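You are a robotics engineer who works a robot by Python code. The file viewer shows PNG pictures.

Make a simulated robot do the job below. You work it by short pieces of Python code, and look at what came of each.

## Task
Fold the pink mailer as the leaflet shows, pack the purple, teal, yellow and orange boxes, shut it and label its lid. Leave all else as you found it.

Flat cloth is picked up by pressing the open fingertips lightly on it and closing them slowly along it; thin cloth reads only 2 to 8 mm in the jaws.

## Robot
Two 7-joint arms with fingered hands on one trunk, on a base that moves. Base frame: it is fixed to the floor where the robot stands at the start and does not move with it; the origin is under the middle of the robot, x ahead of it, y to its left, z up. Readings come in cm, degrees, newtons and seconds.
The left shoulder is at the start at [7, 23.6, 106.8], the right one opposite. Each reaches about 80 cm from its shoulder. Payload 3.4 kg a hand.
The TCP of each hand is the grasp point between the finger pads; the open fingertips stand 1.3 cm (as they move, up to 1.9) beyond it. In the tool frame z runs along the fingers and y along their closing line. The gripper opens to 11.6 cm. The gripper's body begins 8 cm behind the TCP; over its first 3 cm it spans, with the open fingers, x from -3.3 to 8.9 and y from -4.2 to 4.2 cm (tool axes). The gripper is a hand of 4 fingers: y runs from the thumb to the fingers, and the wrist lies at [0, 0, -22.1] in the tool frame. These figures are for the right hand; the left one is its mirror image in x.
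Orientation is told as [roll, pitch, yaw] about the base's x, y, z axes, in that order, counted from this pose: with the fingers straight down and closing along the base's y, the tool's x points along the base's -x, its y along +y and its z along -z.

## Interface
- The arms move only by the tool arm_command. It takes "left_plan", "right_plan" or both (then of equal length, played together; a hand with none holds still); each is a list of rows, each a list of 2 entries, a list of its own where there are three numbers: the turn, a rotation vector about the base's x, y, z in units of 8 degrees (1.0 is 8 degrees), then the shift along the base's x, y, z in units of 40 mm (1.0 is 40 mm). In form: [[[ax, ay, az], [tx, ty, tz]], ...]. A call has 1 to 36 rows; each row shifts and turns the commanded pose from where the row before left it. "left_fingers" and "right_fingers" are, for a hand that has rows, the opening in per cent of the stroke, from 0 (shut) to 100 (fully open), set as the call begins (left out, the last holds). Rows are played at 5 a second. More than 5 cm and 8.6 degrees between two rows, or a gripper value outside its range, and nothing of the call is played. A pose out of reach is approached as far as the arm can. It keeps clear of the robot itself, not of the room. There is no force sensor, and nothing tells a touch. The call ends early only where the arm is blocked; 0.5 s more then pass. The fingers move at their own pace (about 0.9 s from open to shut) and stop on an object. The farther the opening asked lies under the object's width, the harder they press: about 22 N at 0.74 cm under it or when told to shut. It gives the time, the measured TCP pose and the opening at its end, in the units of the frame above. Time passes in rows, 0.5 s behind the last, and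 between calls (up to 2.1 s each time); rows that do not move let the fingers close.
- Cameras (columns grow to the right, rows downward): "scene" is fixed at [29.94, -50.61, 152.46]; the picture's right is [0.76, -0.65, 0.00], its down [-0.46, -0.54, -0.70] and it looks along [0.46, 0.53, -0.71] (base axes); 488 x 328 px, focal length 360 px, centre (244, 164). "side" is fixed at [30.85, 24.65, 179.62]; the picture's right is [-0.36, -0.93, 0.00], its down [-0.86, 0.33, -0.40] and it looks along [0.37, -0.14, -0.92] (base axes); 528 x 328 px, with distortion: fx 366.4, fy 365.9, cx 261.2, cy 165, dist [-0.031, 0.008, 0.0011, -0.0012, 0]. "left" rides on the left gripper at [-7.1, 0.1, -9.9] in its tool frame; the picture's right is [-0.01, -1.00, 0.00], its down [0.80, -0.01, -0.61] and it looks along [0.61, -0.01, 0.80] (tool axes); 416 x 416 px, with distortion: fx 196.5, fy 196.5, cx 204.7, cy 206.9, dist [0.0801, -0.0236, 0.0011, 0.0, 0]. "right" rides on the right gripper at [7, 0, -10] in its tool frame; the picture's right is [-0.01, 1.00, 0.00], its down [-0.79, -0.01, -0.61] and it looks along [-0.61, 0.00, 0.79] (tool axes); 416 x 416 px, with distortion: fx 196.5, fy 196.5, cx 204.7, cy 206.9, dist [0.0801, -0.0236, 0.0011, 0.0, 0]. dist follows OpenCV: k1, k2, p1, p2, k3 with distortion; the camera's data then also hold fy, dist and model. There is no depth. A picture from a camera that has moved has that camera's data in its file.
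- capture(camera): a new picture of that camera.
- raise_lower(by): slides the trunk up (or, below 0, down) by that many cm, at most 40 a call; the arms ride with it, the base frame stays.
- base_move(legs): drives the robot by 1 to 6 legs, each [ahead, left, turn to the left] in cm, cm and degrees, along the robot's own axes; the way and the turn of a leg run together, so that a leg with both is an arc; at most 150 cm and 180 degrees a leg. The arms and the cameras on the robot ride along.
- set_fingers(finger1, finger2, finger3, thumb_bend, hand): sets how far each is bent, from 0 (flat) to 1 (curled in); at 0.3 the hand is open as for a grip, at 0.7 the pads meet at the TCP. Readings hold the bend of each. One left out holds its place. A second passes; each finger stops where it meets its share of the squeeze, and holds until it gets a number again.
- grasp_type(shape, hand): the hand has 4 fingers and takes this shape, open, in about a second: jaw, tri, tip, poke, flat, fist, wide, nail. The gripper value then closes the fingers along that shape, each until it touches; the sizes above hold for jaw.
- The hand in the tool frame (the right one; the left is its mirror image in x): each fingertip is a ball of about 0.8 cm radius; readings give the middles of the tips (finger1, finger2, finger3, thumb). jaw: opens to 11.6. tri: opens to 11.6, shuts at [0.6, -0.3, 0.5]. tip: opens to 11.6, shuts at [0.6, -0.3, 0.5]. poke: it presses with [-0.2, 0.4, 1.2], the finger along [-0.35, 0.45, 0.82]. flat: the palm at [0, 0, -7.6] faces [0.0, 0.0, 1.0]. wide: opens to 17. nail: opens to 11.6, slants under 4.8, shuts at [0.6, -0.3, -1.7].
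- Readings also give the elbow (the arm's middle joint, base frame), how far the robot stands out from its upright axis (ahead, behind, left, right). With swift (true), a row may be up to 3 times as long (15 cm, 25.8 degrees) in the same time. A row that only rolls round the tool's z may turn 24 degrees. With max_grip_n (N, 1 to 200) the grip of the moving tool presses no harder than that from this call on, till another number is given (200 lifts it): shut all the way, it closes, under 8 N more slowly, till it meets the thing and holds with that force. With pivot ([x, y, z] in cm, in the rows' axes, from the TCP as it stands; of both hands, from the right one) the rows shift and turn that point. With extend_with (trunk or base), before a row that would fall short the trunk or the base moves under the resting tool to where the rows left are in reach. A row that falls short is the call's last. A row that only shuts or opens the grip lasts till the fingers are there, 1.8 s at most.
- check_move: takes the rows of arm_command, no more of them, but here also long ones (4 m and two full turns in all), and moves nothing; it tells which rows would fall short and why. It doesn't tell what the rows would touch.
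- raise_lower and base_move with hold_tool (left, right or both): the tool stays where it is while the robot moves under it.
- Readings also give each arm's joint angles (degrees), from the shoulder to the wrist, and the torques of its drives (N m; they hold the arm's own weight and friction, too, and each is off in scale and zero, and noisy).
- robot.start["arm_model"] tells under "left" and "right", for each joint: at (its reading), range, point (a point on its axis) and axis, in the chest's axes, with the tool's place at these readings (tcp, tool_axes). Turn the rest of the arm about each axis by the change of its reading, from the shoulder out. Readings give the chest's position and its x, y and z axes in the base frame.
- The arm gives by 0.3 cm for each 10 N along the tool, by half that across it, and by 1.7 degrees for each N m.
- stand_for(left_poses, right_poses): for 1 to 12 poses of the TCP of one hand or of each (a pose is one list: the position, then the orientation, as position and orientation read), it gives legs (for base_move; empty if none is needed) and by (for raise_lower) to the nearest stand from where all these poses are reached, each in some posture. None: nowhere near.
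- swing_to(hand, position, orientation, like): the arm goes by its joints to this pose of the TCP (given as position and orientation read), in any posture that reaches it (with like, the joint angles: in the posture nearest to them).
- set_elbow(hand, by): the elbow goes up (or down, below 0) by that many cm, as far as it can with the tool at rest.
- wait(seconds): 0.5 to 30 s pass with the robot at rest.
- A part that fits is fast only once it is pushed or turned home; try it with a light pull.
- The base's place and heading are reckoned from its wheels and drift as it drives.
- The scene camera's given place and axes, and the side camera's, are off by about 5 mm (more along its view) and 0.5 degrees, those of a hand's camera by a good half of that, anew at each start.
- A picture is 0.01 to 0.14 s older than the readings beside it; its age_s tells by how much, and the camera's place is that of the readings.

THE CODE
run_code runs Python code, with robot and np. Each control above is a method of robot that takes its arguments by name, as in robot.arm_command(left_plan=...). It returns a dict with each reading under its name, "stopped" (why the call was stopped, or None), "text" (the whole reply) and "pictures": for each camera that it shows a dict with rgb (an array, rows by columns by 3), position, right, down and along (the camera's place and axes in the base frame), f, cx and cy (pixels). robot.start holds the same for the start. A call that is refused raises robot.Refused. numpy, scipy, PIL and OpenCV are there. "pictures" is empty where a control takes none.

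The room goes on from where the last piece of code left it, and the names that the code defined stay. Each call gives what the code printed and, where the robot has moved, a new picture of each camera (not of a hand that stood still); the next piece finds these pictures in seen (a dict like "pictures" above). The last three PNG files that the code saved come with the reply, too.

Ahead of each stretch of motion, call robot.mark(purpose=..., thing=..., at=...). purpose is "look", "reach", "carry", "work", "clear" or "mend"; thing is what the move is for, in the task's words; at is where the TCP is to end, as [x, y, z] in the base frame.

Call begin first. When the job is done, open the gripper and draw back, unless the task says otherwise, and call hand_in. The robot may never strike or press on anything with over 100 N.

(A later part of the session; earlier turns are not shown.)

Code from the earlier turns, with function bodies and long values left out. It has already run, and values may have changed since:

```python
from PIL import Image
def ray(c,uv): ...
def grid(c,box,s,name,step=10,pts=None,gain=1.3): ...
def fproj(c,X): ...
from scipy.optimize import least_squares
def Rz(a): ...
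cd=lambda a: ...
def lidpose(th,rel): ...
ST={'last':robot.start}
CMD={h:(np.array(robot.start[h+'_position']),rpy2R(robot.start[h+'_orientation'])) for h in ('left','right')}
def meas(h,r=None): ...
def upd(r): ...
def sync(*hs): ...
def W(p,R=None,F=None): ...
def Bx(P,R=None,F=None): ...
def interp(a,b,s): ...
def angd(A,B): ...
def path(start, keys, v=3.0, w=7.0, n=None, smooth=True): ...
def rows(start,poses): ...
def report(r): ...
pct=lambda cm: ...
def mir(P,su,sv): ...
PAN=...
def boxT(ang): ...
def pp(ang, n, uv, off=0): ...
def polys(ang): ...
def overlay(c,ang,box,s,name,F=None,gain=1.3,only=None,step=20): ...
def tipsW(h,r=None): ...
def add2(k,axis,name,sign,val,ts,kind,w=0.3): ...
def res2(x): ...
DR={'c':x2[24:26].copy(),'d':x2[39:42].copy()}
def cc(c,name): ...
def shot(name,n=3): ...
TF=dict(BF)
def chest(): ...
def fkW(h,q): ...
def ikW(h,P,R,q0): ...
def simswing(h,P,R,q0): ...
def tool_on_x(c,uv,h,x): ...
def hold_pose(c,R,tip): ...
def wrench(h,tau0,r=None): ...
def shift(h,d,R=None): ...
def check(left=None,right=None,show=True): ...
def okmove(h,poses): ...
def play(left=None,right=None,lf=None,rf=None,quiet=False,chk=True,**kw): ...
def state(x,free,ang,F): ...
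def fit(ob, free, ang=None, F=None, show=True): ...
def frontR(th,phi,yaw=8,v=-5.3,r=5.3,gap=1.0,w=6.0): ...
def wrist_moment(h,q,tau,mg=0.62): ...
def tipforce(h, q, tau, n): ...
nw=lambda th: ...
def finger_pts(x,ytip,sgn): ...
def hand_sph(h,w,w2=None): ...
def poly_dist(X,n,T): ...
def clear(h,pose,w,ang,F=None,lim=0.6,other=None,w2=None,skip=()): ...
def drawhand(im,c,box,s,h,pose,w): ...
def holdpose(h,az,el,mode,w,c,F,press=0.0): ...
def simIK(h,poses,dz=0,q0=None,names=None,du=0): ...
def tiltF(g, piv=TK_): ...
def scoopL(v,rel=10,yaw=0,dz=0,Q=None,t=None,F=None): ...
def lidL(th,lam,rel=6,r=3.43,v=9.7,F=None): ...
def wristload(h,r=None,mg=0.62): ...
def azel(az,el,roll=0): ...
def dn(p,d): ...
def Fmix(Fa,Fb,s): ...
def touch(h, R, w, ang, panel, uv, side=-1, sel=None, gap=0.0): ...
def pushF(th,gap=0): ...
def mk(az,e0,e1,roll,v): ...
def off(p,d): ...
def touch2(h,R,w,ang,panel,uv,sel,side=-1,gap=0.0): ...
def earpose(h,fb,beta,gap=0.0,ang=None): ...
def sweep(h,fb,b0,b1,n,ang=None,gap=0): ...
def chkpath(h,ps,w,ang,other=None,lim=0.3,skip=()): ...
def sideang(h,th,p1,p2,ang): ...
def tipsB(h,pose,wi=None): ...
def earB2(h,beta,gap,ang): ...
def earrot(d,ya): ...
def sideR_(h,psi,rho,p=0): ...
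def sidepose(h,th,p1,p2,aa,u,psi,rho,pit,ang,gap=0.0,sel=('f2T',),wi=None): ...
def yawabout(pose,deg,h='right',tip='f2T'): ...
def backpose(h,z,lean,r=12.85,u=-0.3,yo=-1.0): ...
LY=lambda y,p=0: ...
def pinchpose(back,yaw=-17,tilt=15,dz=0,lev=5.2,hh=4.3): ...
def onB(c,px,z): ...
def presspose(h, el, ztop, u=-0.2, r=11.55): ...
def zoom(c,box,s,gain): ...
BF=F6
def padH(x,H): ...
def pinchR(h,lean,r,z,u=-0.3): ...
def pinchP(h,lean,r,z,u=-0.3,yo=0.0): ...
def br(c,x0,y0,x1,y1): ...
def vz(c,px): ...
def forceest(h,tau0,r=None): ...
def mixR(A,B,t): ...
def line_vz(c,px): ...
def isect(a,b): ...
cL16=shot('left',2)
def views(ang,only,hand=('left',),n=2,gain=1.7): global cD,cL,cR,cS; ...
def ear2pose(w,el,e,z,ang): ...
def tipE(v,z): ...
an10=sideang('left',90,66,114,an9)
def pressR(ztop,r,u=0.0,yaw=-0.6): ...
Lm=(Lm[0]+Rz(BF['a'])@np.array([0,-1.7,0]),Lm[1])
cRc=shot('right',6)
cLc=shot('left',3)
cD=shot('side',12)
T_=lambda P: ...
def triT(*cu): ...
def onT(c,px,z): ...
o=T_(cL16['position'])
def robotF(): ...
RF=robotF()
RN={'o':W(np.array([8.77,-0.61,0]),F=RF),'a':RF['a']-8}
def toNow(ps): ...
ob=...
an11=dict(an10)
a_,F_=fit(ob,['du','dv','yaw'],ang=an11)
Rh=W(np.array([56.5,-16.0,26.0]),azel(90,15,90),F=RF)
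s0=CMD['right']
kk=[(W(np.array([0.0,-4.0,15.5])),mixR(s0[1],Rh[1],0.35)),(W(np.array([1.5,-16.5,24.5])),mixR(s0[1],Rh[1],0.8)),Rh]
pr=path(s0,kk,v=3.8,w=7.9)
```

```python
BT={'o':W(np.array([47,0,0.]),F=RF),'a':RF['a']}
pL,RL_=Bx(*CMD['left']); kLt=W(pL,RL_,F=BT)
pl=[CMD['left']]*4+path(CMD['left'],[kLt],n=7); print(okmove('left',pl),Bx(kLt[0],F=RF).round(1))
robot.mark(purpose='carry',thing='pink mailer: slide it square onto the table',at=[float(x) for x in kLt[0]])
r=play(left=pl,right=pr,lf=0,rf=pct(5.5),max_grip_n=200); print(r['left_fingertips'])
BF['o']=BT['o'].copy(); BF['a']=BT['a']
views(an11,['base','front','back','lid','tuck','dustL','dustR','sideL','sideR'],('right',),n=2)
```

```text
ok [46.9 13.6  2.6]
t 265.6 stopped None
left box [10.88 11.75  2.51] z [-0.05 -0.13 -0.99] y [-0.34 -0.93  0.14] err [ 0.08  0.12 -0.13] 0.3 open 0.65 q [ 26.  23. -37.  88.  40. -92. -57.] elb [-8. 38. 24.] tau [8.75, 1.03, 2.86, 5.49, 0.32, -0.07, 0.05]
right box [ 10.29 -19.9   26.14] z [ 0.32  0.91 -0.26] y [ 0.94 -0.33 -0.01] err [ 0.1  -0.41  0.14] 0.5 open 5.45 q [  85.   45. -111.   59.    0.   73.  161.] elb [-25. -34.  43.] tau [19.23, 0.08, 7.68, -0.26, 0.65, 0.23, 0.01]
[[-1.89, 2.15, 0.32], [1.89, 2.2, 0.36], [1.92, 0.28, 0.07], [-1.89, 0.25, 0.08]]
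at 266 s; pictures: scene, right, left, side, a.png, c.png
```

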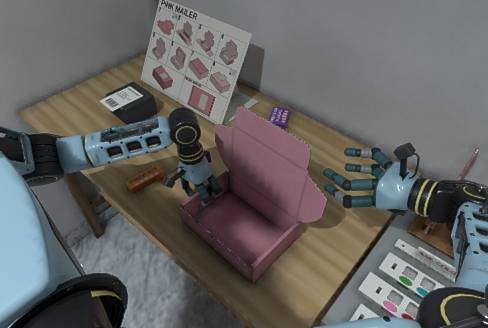

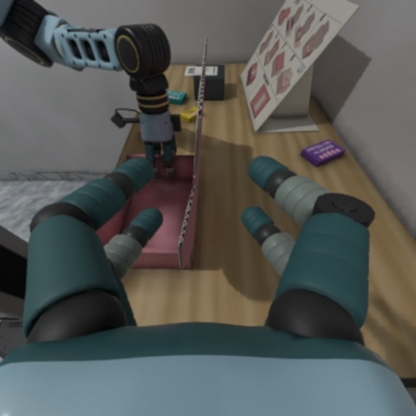

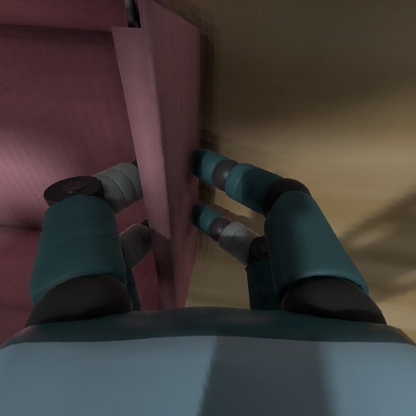

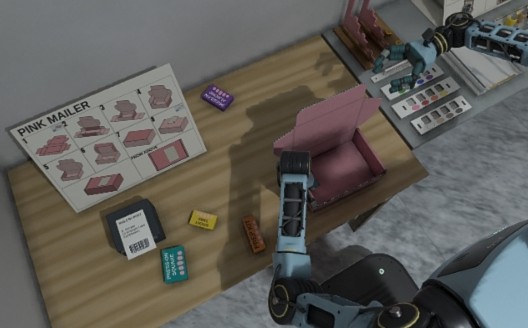

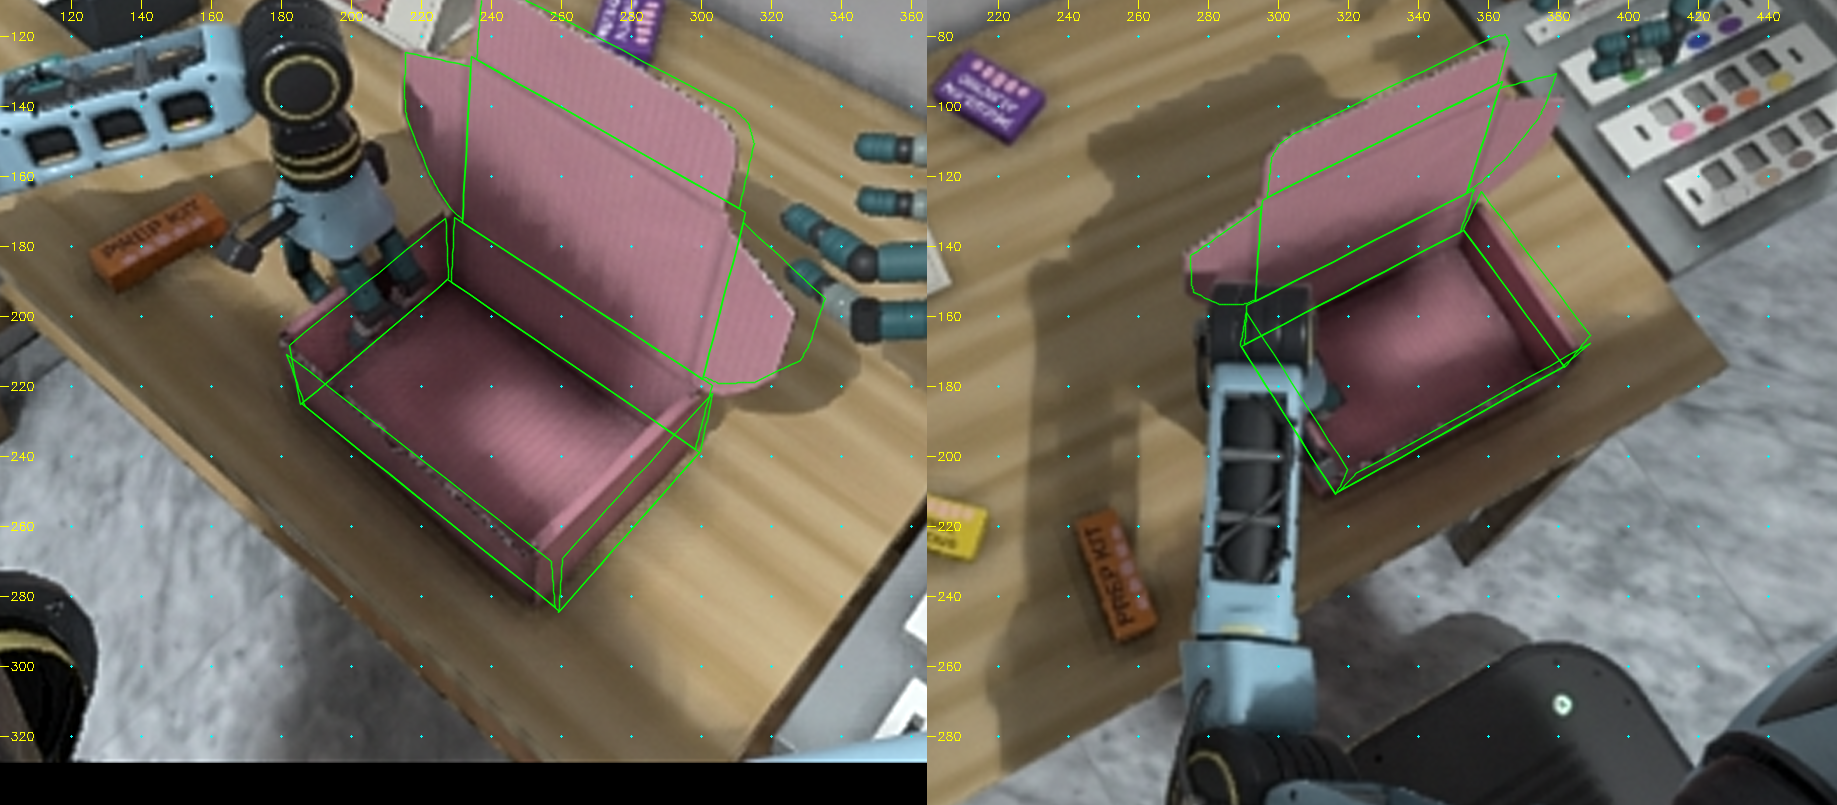

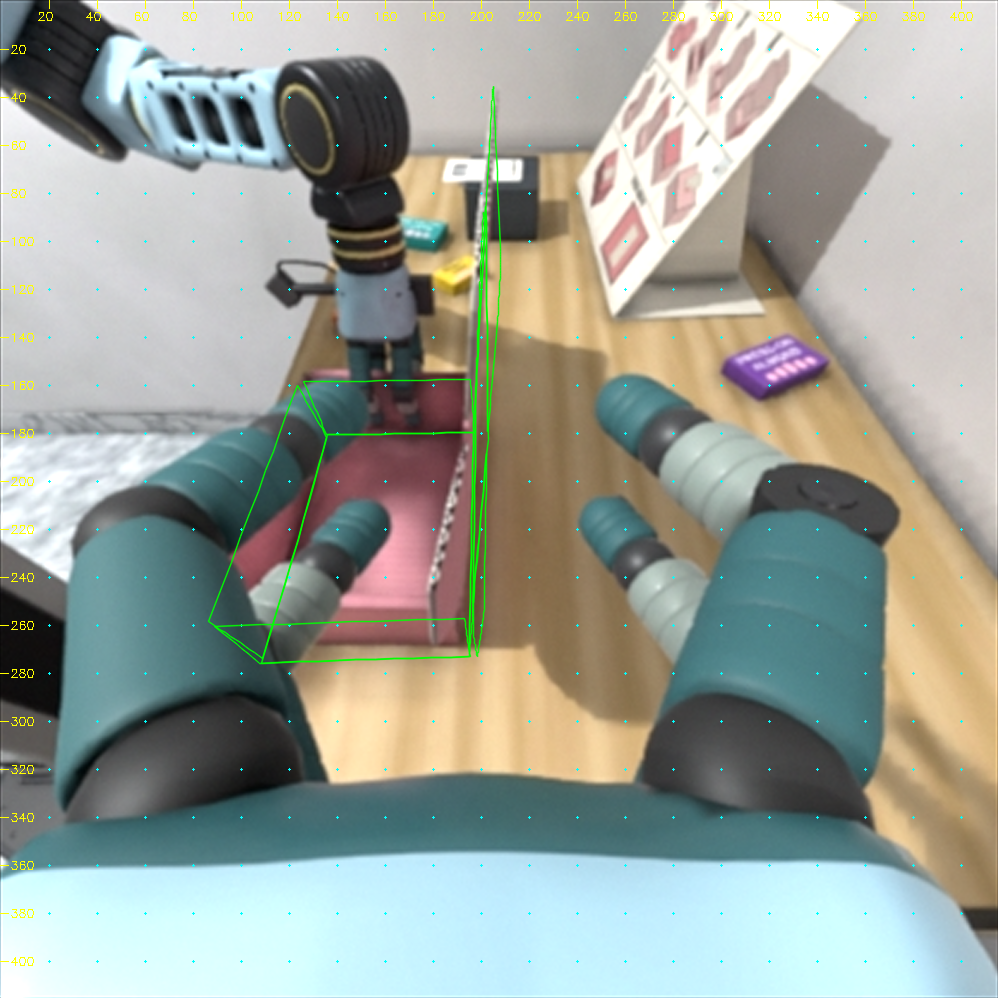

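```python
import inspect
print(PAN)
views(an11,None,('left',),3,1.3) if False else None
```

```text
{'base': (None, None, None, [(-7.7, -11.92), (7.7, -11.92), (7.7, 11.92), (-7.7, 11.92)]), 'front': ('base', (-7.7, 0), array([0., 1., 0.]), [(-7.7, -11.54), (-14.62, -11.54), (-14.62, 11.54), (-7.7, 11.54)]), 'back': ('base', (7.7, 0), array([-0., -1., -0.]), [(7.7, -11.54), (14.62, -11.54), (14.62, 11.54), (7.7, 11.54)]), 'lid': ('back', (14.62, 0), array([-0., -1., -0.]), [(14.62, -10.76), (29.71, -10.76), (29.71, 10.76), (14.62, 10.76)]), 'tuck': ('lid', (29.71, 0), array([-0., -1., -0.]), [(29.71, -10.3), (34.6, -10.2), (35.7, -9.6), (36.12, -8.6), (36.12, 8.6), (35.7, 9.6), (34.6, 10.2), (29.71, 10.3)]), 'earFL': ('front', (0, 11.54), array([1., 0., 0.]), [(-8.05, 11.54), (-8.05, 18.86), (-12.8, 18.86), (-14.2, 16.3), (-14.45, 11.54)]), 'earBL': ('back', (0, 11.54), array([1., 0., 0.]), [(8.05, 11.54), (8.05, 18.86), (12.8, 18.86), (14.2, 16.3), (14.45, 11.54)]), 'dustL': ('lid', (0, 10.76), array([1., 0., 0.]), [(14.9, 10.76), (15.2, 12), (17.2, 14.2), (21.3, 16.6), (23, 16.8), (26.9, 16.8), (28.9, 10.76)]), 'sideL': ('base', (0, 11.92), array([1., 0., 0.]), [(-7.8, 11.92), (7.8, 11.92), (7.8, 18.87), (-7.8, 18.87)]), 'spineL': ('sideL', (0, 18.87), array([1., 0., 0.]), [(-7.45, 18.87), (7.45, 18.87), (7.45, 19.6), (-7.45, 19.6)]), 'innerL': ('spineL', (0, 19.6), array([1., 0., 0.]), [(-7.45, 19.6), (7.45, 19.6), (7.2, 26.3), (-7.2, 26.3)]), 'earFR': ('front', (0, -11.54), array([-1., -0., -0.]), [(-8.05, -11.54), (-8.05, -18.86), (-12.8, -18.86), (-14.2, -16.3), (-14.45, -11.54)]), 'earBR': ('back', (0, -11.54), array([-1., -0., -0.]), [(8.05, -11.54), (8.05, -18.86), (12.8, -18.86), (14.2, -16.3), (14.45, -11.54)]), 'dustR': ('lid', (0, -10.76), array([-1., -0.,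 -0.]), [(14.9, -10.76), (15.2, -12), (17.2, -14.2), (21.3, -16.6), (23, -16.8), (26.9, -16.8), (28.9, -10.76)]), 'sideR': ('base', (0, -11.92), array([-1., -0., -0.]), [(-7.8, -11.92), (7.8, -11.92), (7.8, -18.87), (-7.8, -18.87)]), 'spineR': ('sideR', (0, -18.87), array([-1., -0., -0.]), [(-7.45, -18.87), (7.45, -18.87), (7.45, -19.6), (-7.45, -19.6)]), 'innerR': ('spineR', (0, -19.6), array([-1., -0., -0.]), [(-7.45, -19.6), (7.45, -19.6), (7.2, -26.3), (-7.2, -26.3)])}
(ang, only, hand=('left',), n=2, gain=1.7)
at 266 s; pictures: none, as the robot has not moved
```

```python
cS=shot('scene',3); cD=shot('side',3); cL=shot('left',2); cR=shot('right',2)
a=grid(cS,(0,0,488,328),2,None,step=50); b=grid(cD,(0,0,528,328),2,None,step=50)
Image.fromarray(np.hstack([a,b])).save('a.png')
a=overlay(cS,an11,(100,90,365,328),3.5,None,only=['base','front','back','lid','tuck','dustL','dustR','sideL','sideR']); b=overlay(cD,an11,(200,40,460,278),3.5,None,only=['base','front','back','lid','tuck','dustL','dustR','sideL','sideR'])
Image.fromarray(np.hstack([a,b])).save('b.png')
Image.fromarray(np.hstack([grid(cL,(0,0,416,416),2,None,step=50,gain=1.6),grid(cR,(0,0,416,416),2,None,step=50,gain=1.6)])).save('c.png')
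report(ST['last'])
```

```text
t 265.6 stopped None
left box [-0.07 13.75  2.51] z [-0.   -0.14 -0.99] y [-0.02 -0.99  0.14] err [ 0.03  0.13 -0.13] 0.3 open 0.65 q [ 26.  23. -37.  88.  40. -92. -57.] elb [-27.  33.  24.] tau [8.75, 1.03, 2.86, 5.49, 0.32, -0.07, 0.05]
right box [  9.73 -16.36  26.14] z [ 0.    0.97 -0.26] y [ 1.   -0.   -0.01] err [ 0.23 -0.36  0.14] 0.5 open 5.45 q [  85.   45. -111.   59.    0.   73.  161.] elb [-19. -41.  43.] tau [19.23, 0.08, 7.68, -0.26, 0.65, 0.23, 0.01]
at 266 s; pictures: b.png, c.png
```

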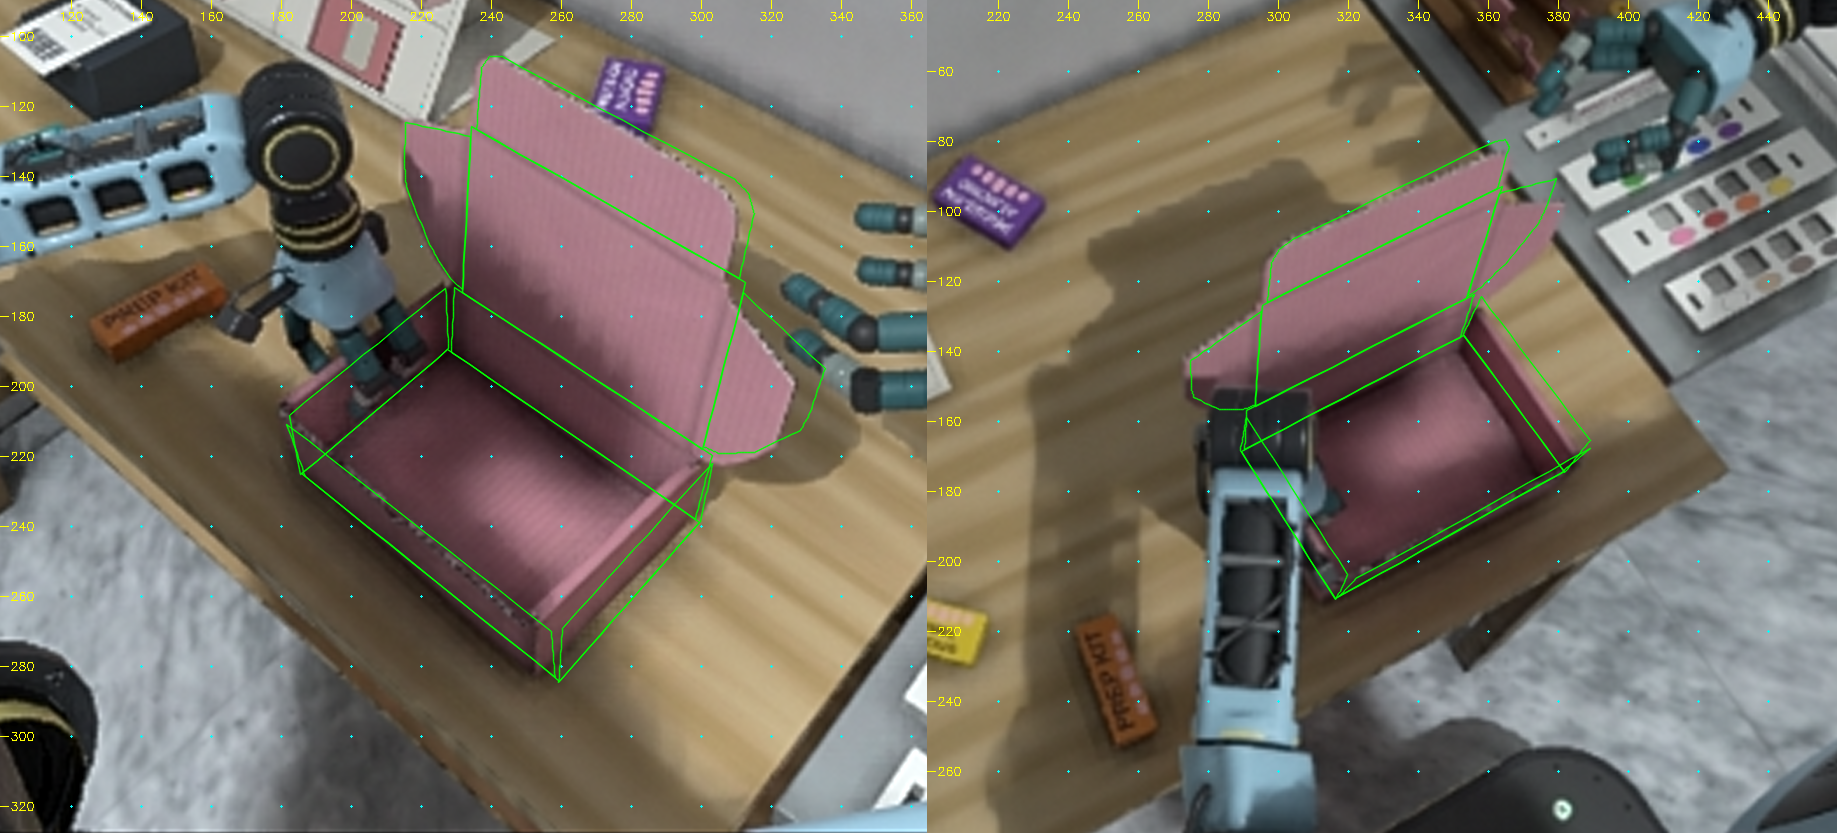

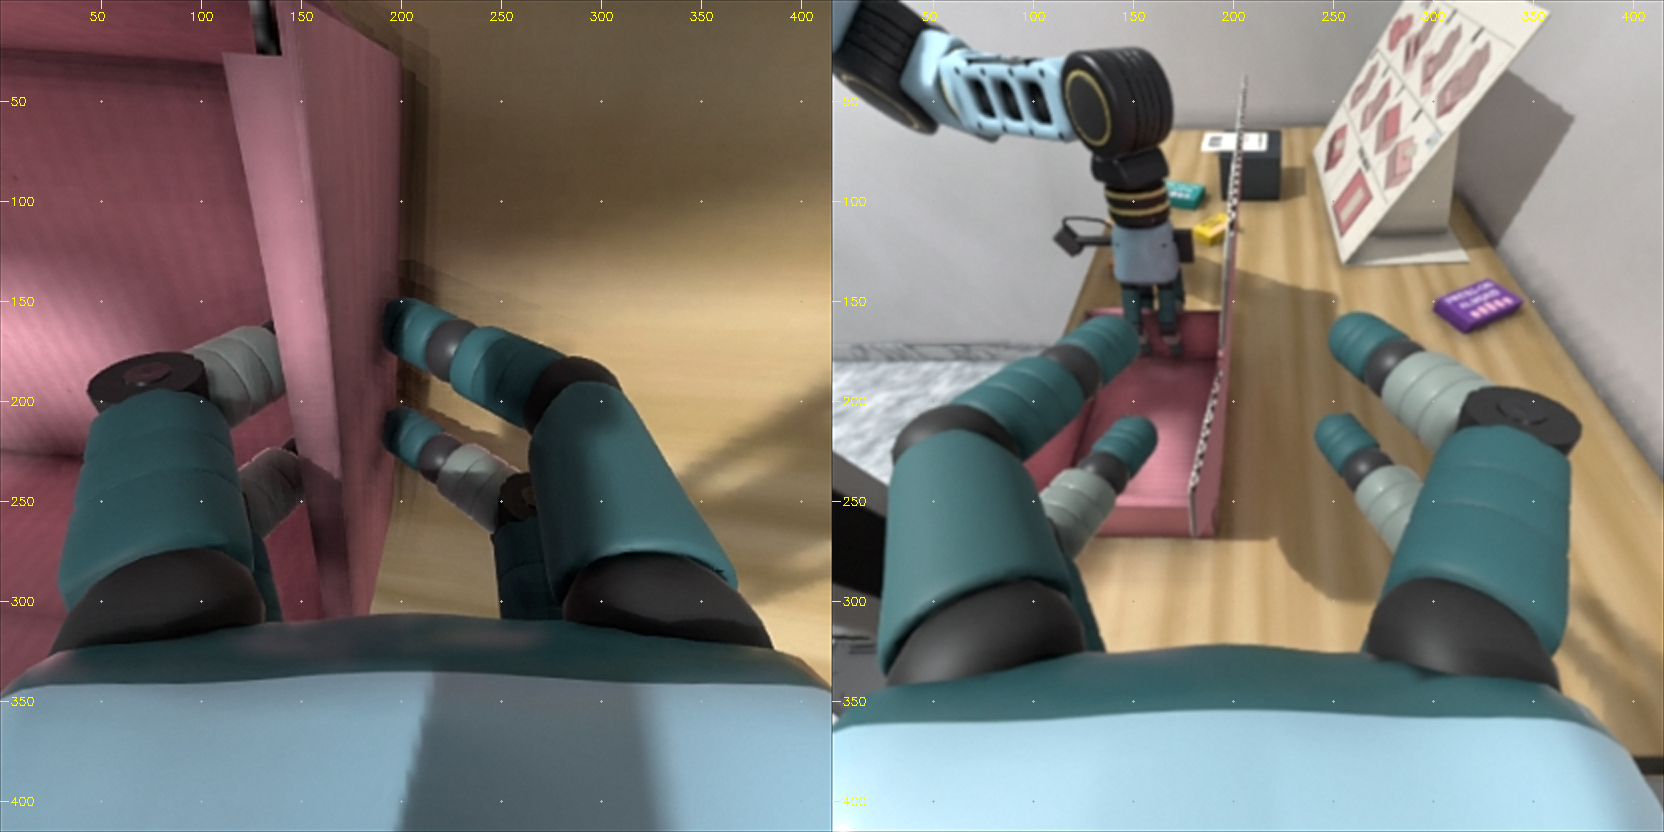

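```python
rel={h:Bx(*CMD[h],F=RF) for h in CMD}
relB=(Bx(BF['o'],F=RF),BF['a']-RF['a'])
robot.mark(purpose='carry',thing='pink mailer',at=[float(x) for x in W(rel['left'][0],F=RN).round(1)])
r=robot.base_move(legs=[[8.8,0,-8]]); upd(r); print(r['stopped']); print(r['text'][:1500])
RF=robotF(); print(RF)
for h in CMD: CMD[h]=W(*rel[h],F=RF)
BF={'o':W(relB[0],F=RF),'a':RF['a']+relB[1]}
report(r)
cS=shot('scene',3); cD=shot('side',3); cL=shot('left',2); cR=shot('right',2)
a=grid(cS,(0,0,488,328),2,None,step=50); b=grid(cD,(0,0,528,328),2,None,step=50)
Image.fromarray(np.hstack([a,b])).save('a.png')
cropS=(150,70,400,300); cropD=(230,20,460,250)
a=overlay(cS,an11,cropS,4,None,only=['base','front','back','lid','tuck','dustL','dustR','sideL','sideR']); b=overlay(cD,an11,cropD,4,None,only=['base','front','back','lid','tuck','dustL','dustR','sideL','sideR'])
Image.fromarray(np.hstack([a,b])).save('b.png')
```

```text
None
clock: 267.7
left_position: [72.35, -4.54, 78.69]
left_orientation: [8.2, -0.3, 179.1]
left_opening: 0.64
left_shape: jaw
left_bend: [0.61, 0.6, 0.75, 0.72]
left_fingertips: [[-1.89, 2.15, 0.32], [1.89, 2.2, 0.36], [1.92, 0.28, 0.07], [-1.89, 0.25, 0.08]]
left_joint angles: [25.7, 22.8, -37.1, 88.5, 39.9, -92.1, -57.1]
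left_joint torques: [9.67, 0.05, 2.76, 5.05, 0.32, 0.04, 0.08]
left_elbow: [46.04, 13.89, 99.74]
right_position: [82.33, -34.88, 102.14]
right_orientation: [-1.7, 74.9, -91.5]
right_opening: 5.45
right_shape: jaw
right_bend: [0.51, 0.51, 0.51, 0.51]
right_fingertips: [[1.95, 3.5, 0.43], [-1.95, 3.57, 0.51], [-2.0, -3.52, 0.54], [1.87, -3.42, 0.49]]
right_joint angles: [85.2, 44.8, -110.7, 59.0, 0.1, 72.9, 161.1]
right_joint torques: [18.39, 0.37, 7.65, -0.29, 0.63, 0.23, 0.0]
right_elbow: [53.94, -59.46, 119.1]
trunk travel left (down, up): [-72.6, 21.4]
robot x, y, heading: [25.67, -18.73, 0.2]
stands out: [63.2, 26.3, 40.1, 48.0]
chest position: [26.05, -18.62, 121.9]
chest axes: [[1.0, 0.0002, -0.0032], [-0.0002, 1.0, 0.0005], [0.0032, -0.0005, 1.0]]
{'o': array([ 25.67, -18.73,  76.07]), 'a': 0.2}
t 267.7 stopped None
left box [-0.27 14.03  2.62] z [-0.01 -0.14 -0.99] y [-0.02 -0.99  0.14] err [-0.17  0.42 -0.02] 0.4 open 0.64 q [ 26.  23. -37.  88.  40. -92. -57.] elb [-27.  33.  24.] tau [9.67, 0.05, 2.76, 5.05, 0.32, 0.04, 0.08]
right box [  9.6  -16.35  26.07] z [-0.    0.97 -0.26] y [ 1.   -0.   -0.01] err [ 0.1  -0.35  0.07] 0.5 open 5.45 q [  85.   45. -111.   59.    0.   73.  161.] elb [-19. -41.  43.] tau [18.39, 0.37, 7.65, -0.29, 0.63, 0.23, 0.0]
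at 268 s; pictures: scene, right, left, side, b.png
```

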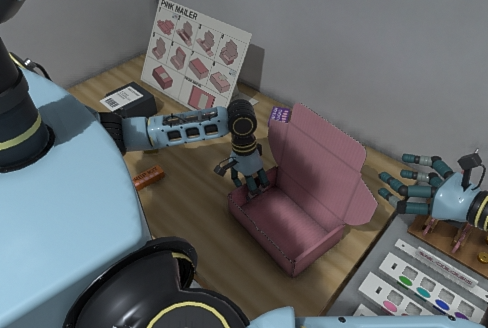

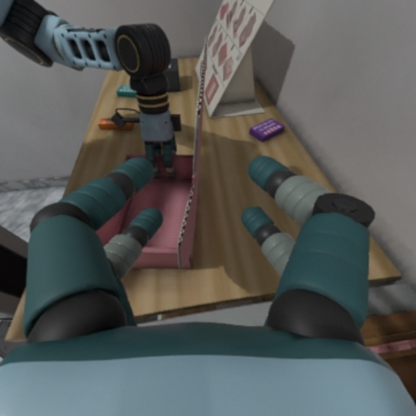

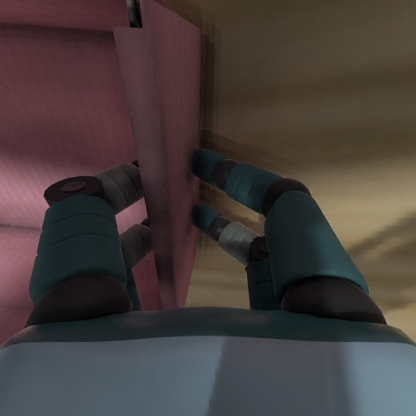

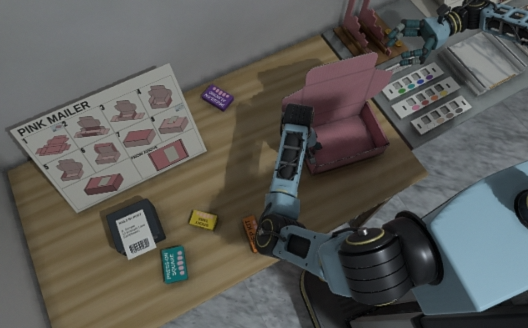

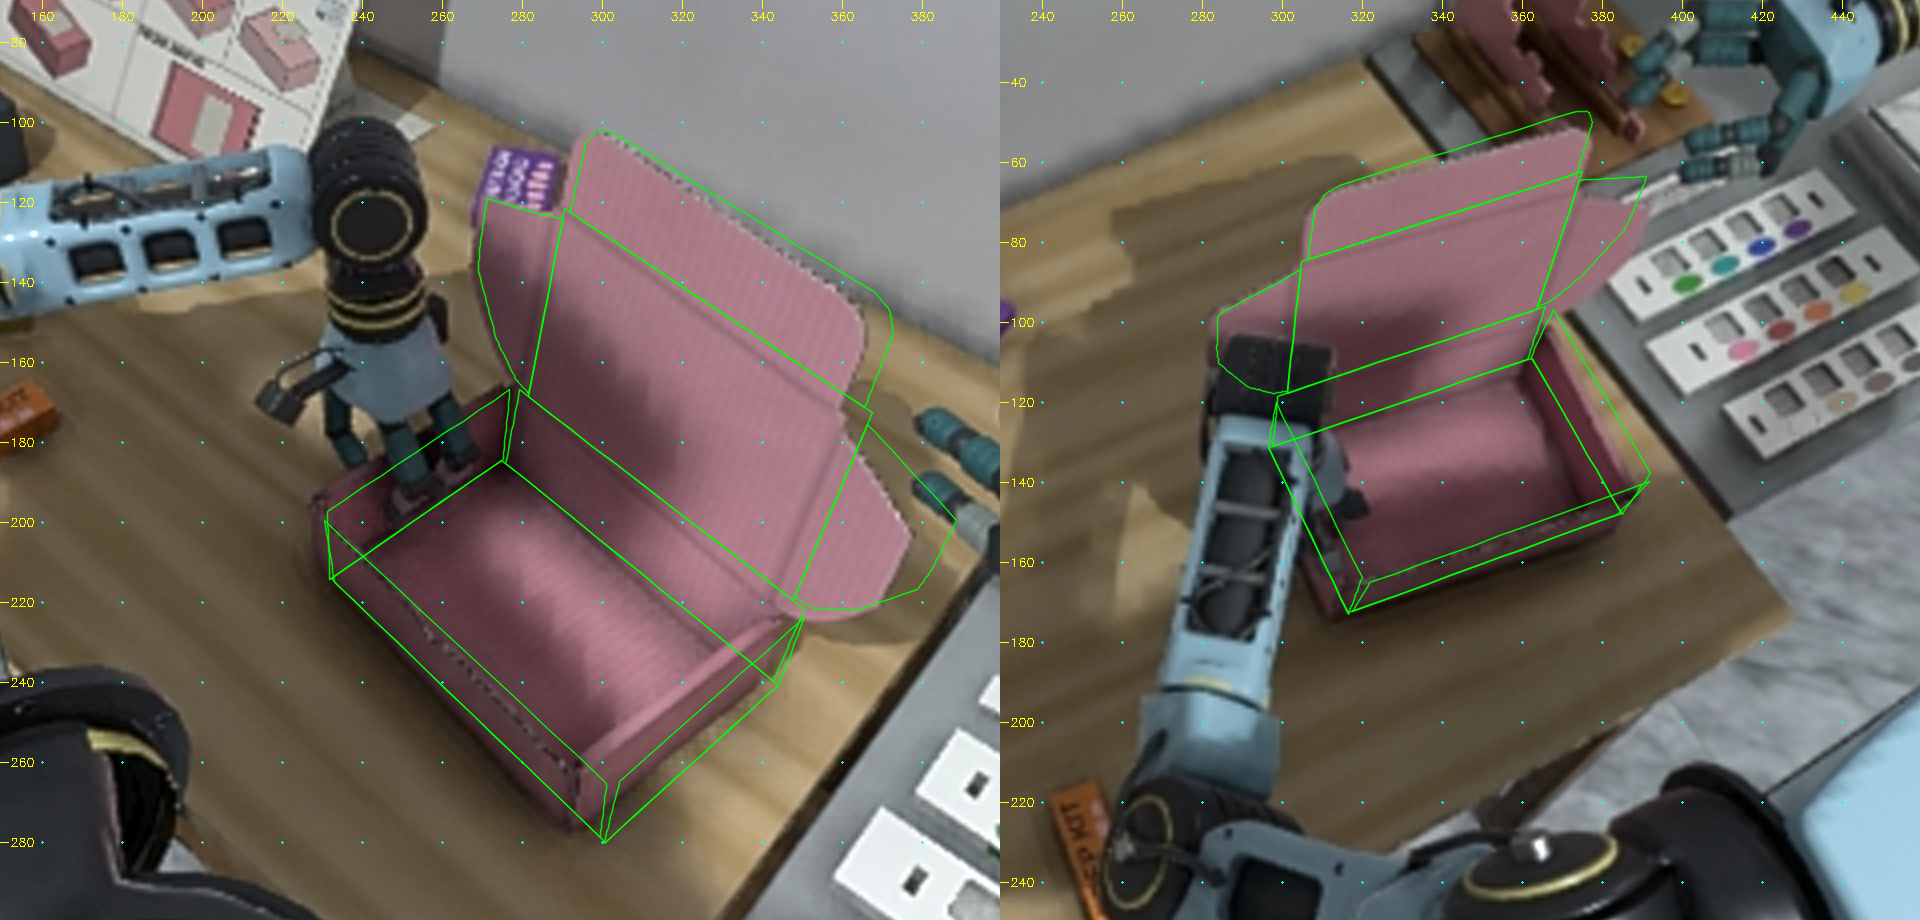

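```python
def tipsW(h,r=None):
    r=r or ST['last']; P,R=meas(h,r); return P+np.array(r[h+'_fingertips'])@R.T
tR=tipsW('right'); tL=tipsW('left')
a=grid(cS,(365,140,445,220),11,None,step=10,pts=fproj(cS,tR)); b=grid(cD,(375,5,455,85),11,None,step=10,pts=fproj(cD,tR))
Image.fromarray(np.hstack([a,b])).save('a.png')
print(fproj(cS,tR).round(1),fproj(cD,tR).round(1))
def itemPts(c,a,L,Wd,H):
    return np.array([[c[0],c[1],0]])+np.array([[sx*L/2,sy*Wd/2,H] for sx,sy in((1,1),(1,-1),(-1,-1),(-1,1))])@Rz(a).T
ITEM={'purple':((44.3,20.8),26.9,9.36,5.85,1.75),'teal':((0.88,54.87),-15.7,9.05,6.2,1.75),'yellow':((8.35,42.7),46.5,7.25,4.35,1.45),'orange':((-2.0,31.85),-8.5,10.5,3.5,1.65)}
pts=np.vstack([[W(p,F=TF) for p in itemPts(*v)] for v in ITEM.values()])
grid(cR,(80,60,310,160),7,'b.png',pts=fproj(cR,pts),gain=1.6)
overlay(cR,an11,(90,20,230,290),4,'c.png',only=['base','back','lid','tuck','dustL','dustR','sideL','sideR'],gain=1.7)
```

```text
[[406.9 156.5]
 [405.  172.7]
 [384.  191. ]
 [385.7 174.1]] [[390.4  34. ]
 [388.9  42.8]
 [401.6  61.7]
 [403.1  53. ]]
at 268 s; pictures: a.png, b.png, c.png
```

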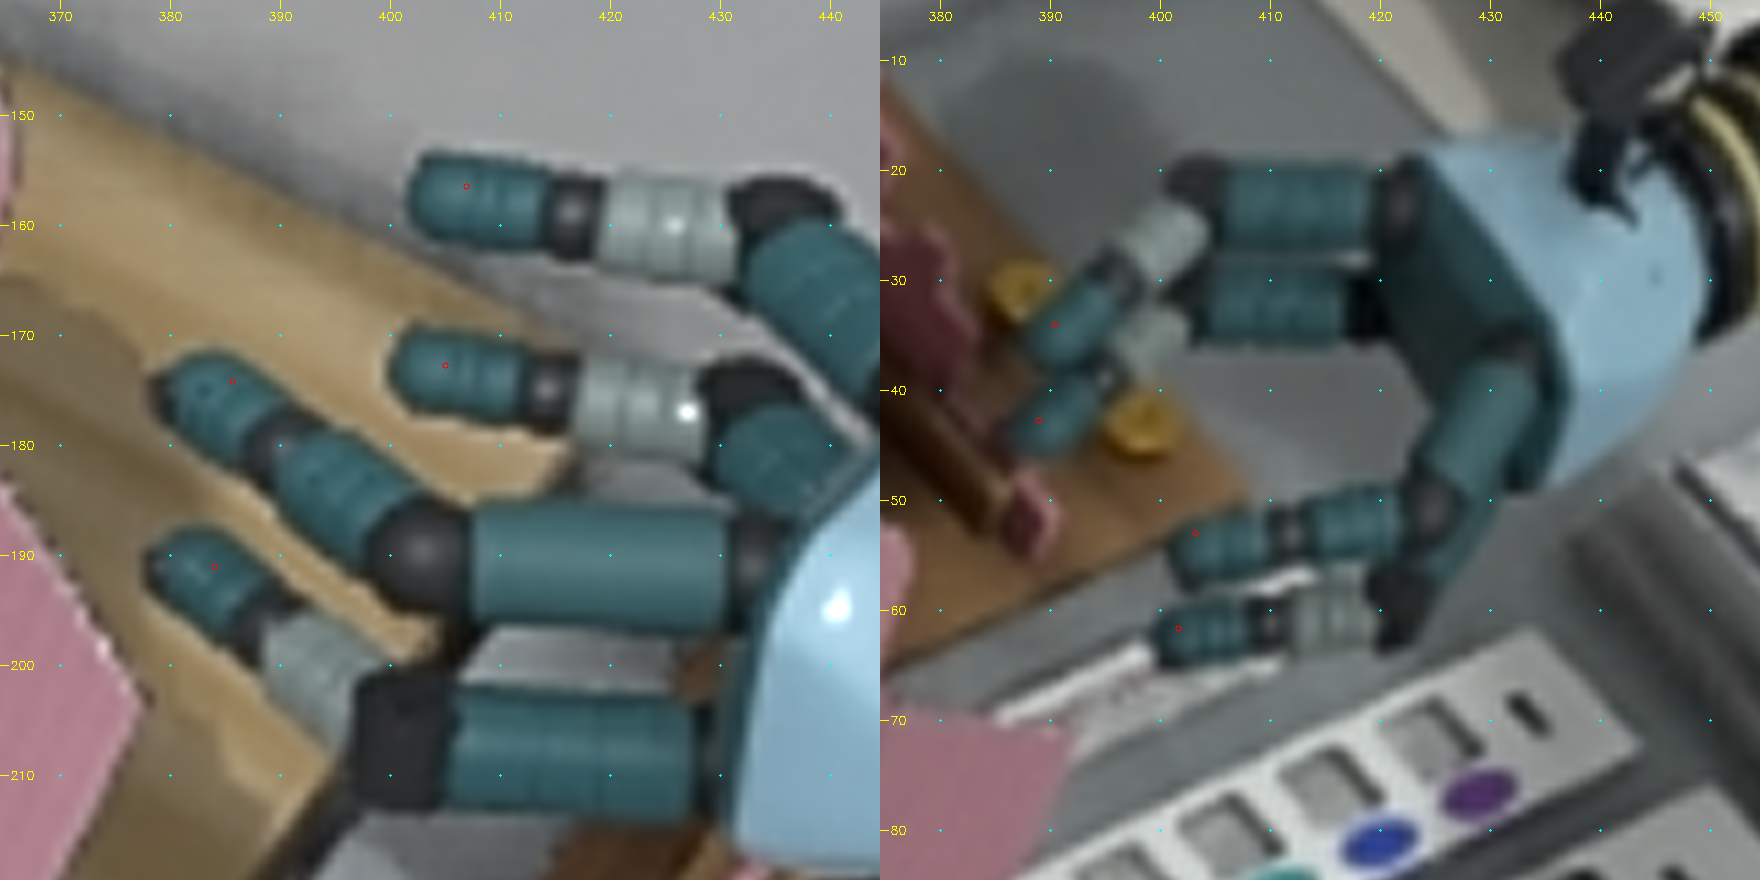

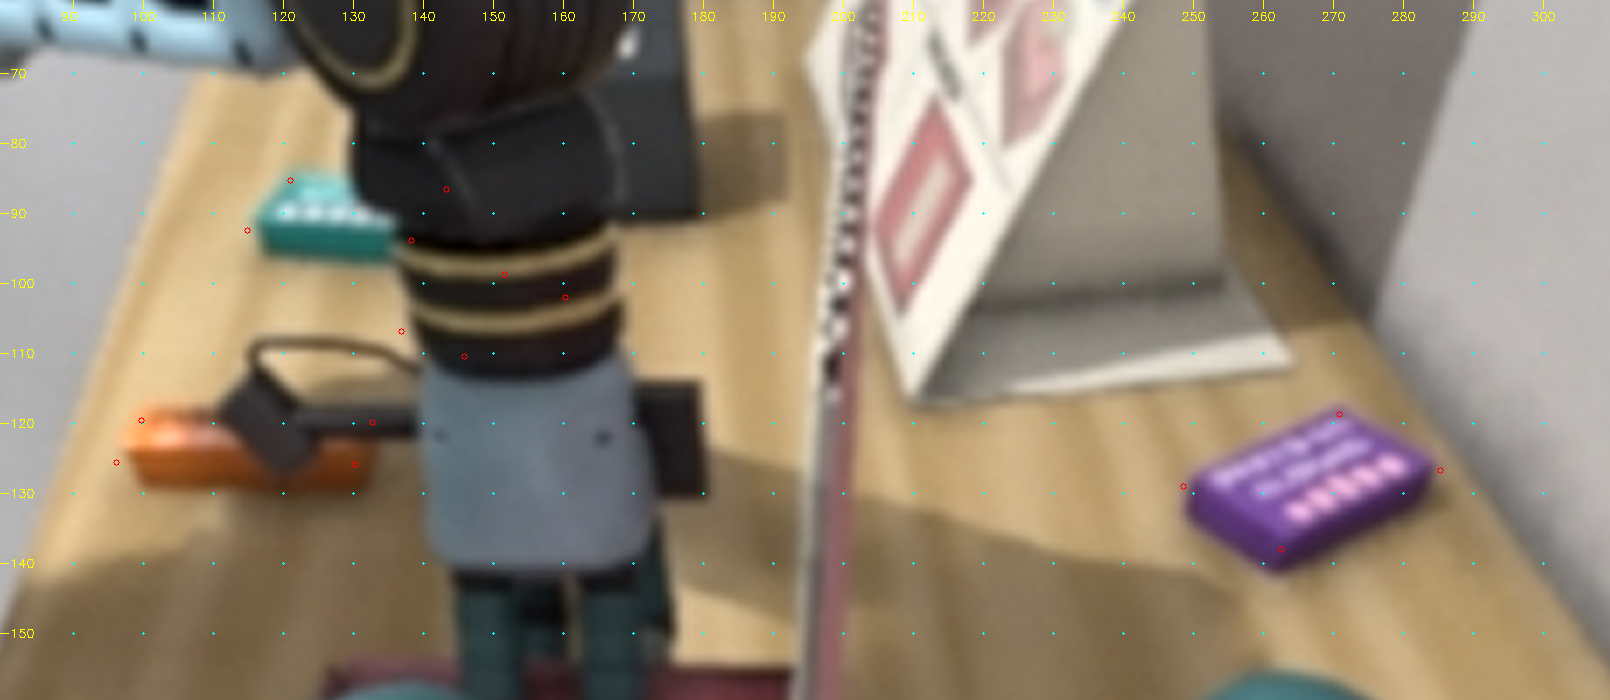

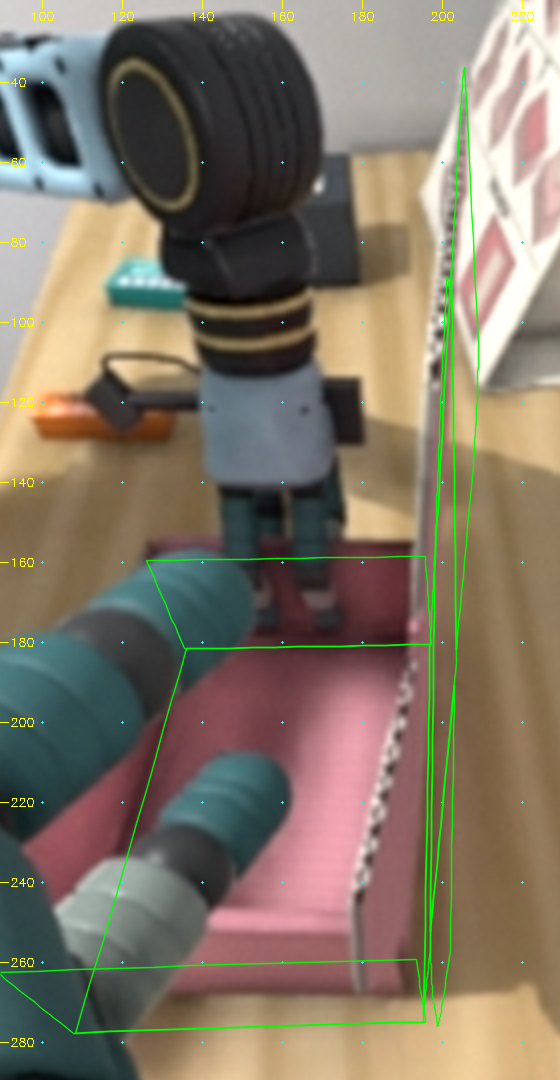

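```python
def drifted(c,d):
    c=dict(c); Q=Rz(d[2]); o=np.r_[DR['c'],0]; c['position']=Q@(c['position']-o)+o+np.r_[d[:2],0]
    for k in('right','down','along'): c[k]=Q@c[k]
    return c
def dP(P,d):
    o=np.r_[DR['c'],0]; return (np.array(P)-o)@Rz(d[2]).T+o+np.r_[d[:2],0]
mS=np.array([(405.7,157.7),(403.8,173.2),(382.5,191.8),(383.3,175.5)]); mD=np.array([(390.7,35),(389.2,43.2),(402,62.2),(403.5,54.6)])
pr=fproj(cR,pts); print(pr.round(1))
ii=[0,1,2,3]; 
obsR={0:None}
def rs(d):
    return np.r_[(fproj(drifted(cS,d),tR)-mS).ravel(),(fproj(drifted(cD,d),tR)-mD).ravel(),(fproj(cR,dP(pts[:4],d)).mean(0)-(pr[:4].mean(0)+[-0.2,-1.0]))*1.0,(fproj(cR,dP(pts[12:],d)).mean(0)-(pr[12:].mean(0)+[1.5,-1.4]))*1.0,(fproj(cR,dP(pts[4:8],d)).mean(0)-(pr[4:8].mean(0)+[1.2,-1.0]))*1.0,d[2]*2]
s=least_squares(rs,[0,0,0.]); print(s.x,rs(s.x).round(1))
grid(cS,(215,90,390,290),6,'a.png',gain=1.6); grid(cD,(275,40,400,180),8,'b.png',gain=1.8); grid(cR,(110,30,220,290),4.5,'c.png',gain=1.8)
```

```text
[[270.8 118.7]
 [285.2 126.7]
 [262.5 138. ]
 [248.6 129. ]
 [143.3  86.6]
 [138.2  93.9]
 [114.8  92.4]
 [121.   85.3]
 [151.5  98.7]
 [160.3 102. ]
 [145.9 110.5]
 [136.9 106.8]
 [132.7 119.8]
 [130.3 125.8]
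 [ 96.1 125.6]
 [ 99.7 119.6]]
[ 0.35 -0.04  0.03] [ 0.  -0.4  0.   0.4  0.2  0.1  1.1 -0.5  0.3  0.   0.3  0.5  0.2  0.5  0.2 -0.5  1.4  1.  -0.4  1.5 -0.4  1.   0.1]
at 268 s; pictures: a.png, b.png, c.png
```

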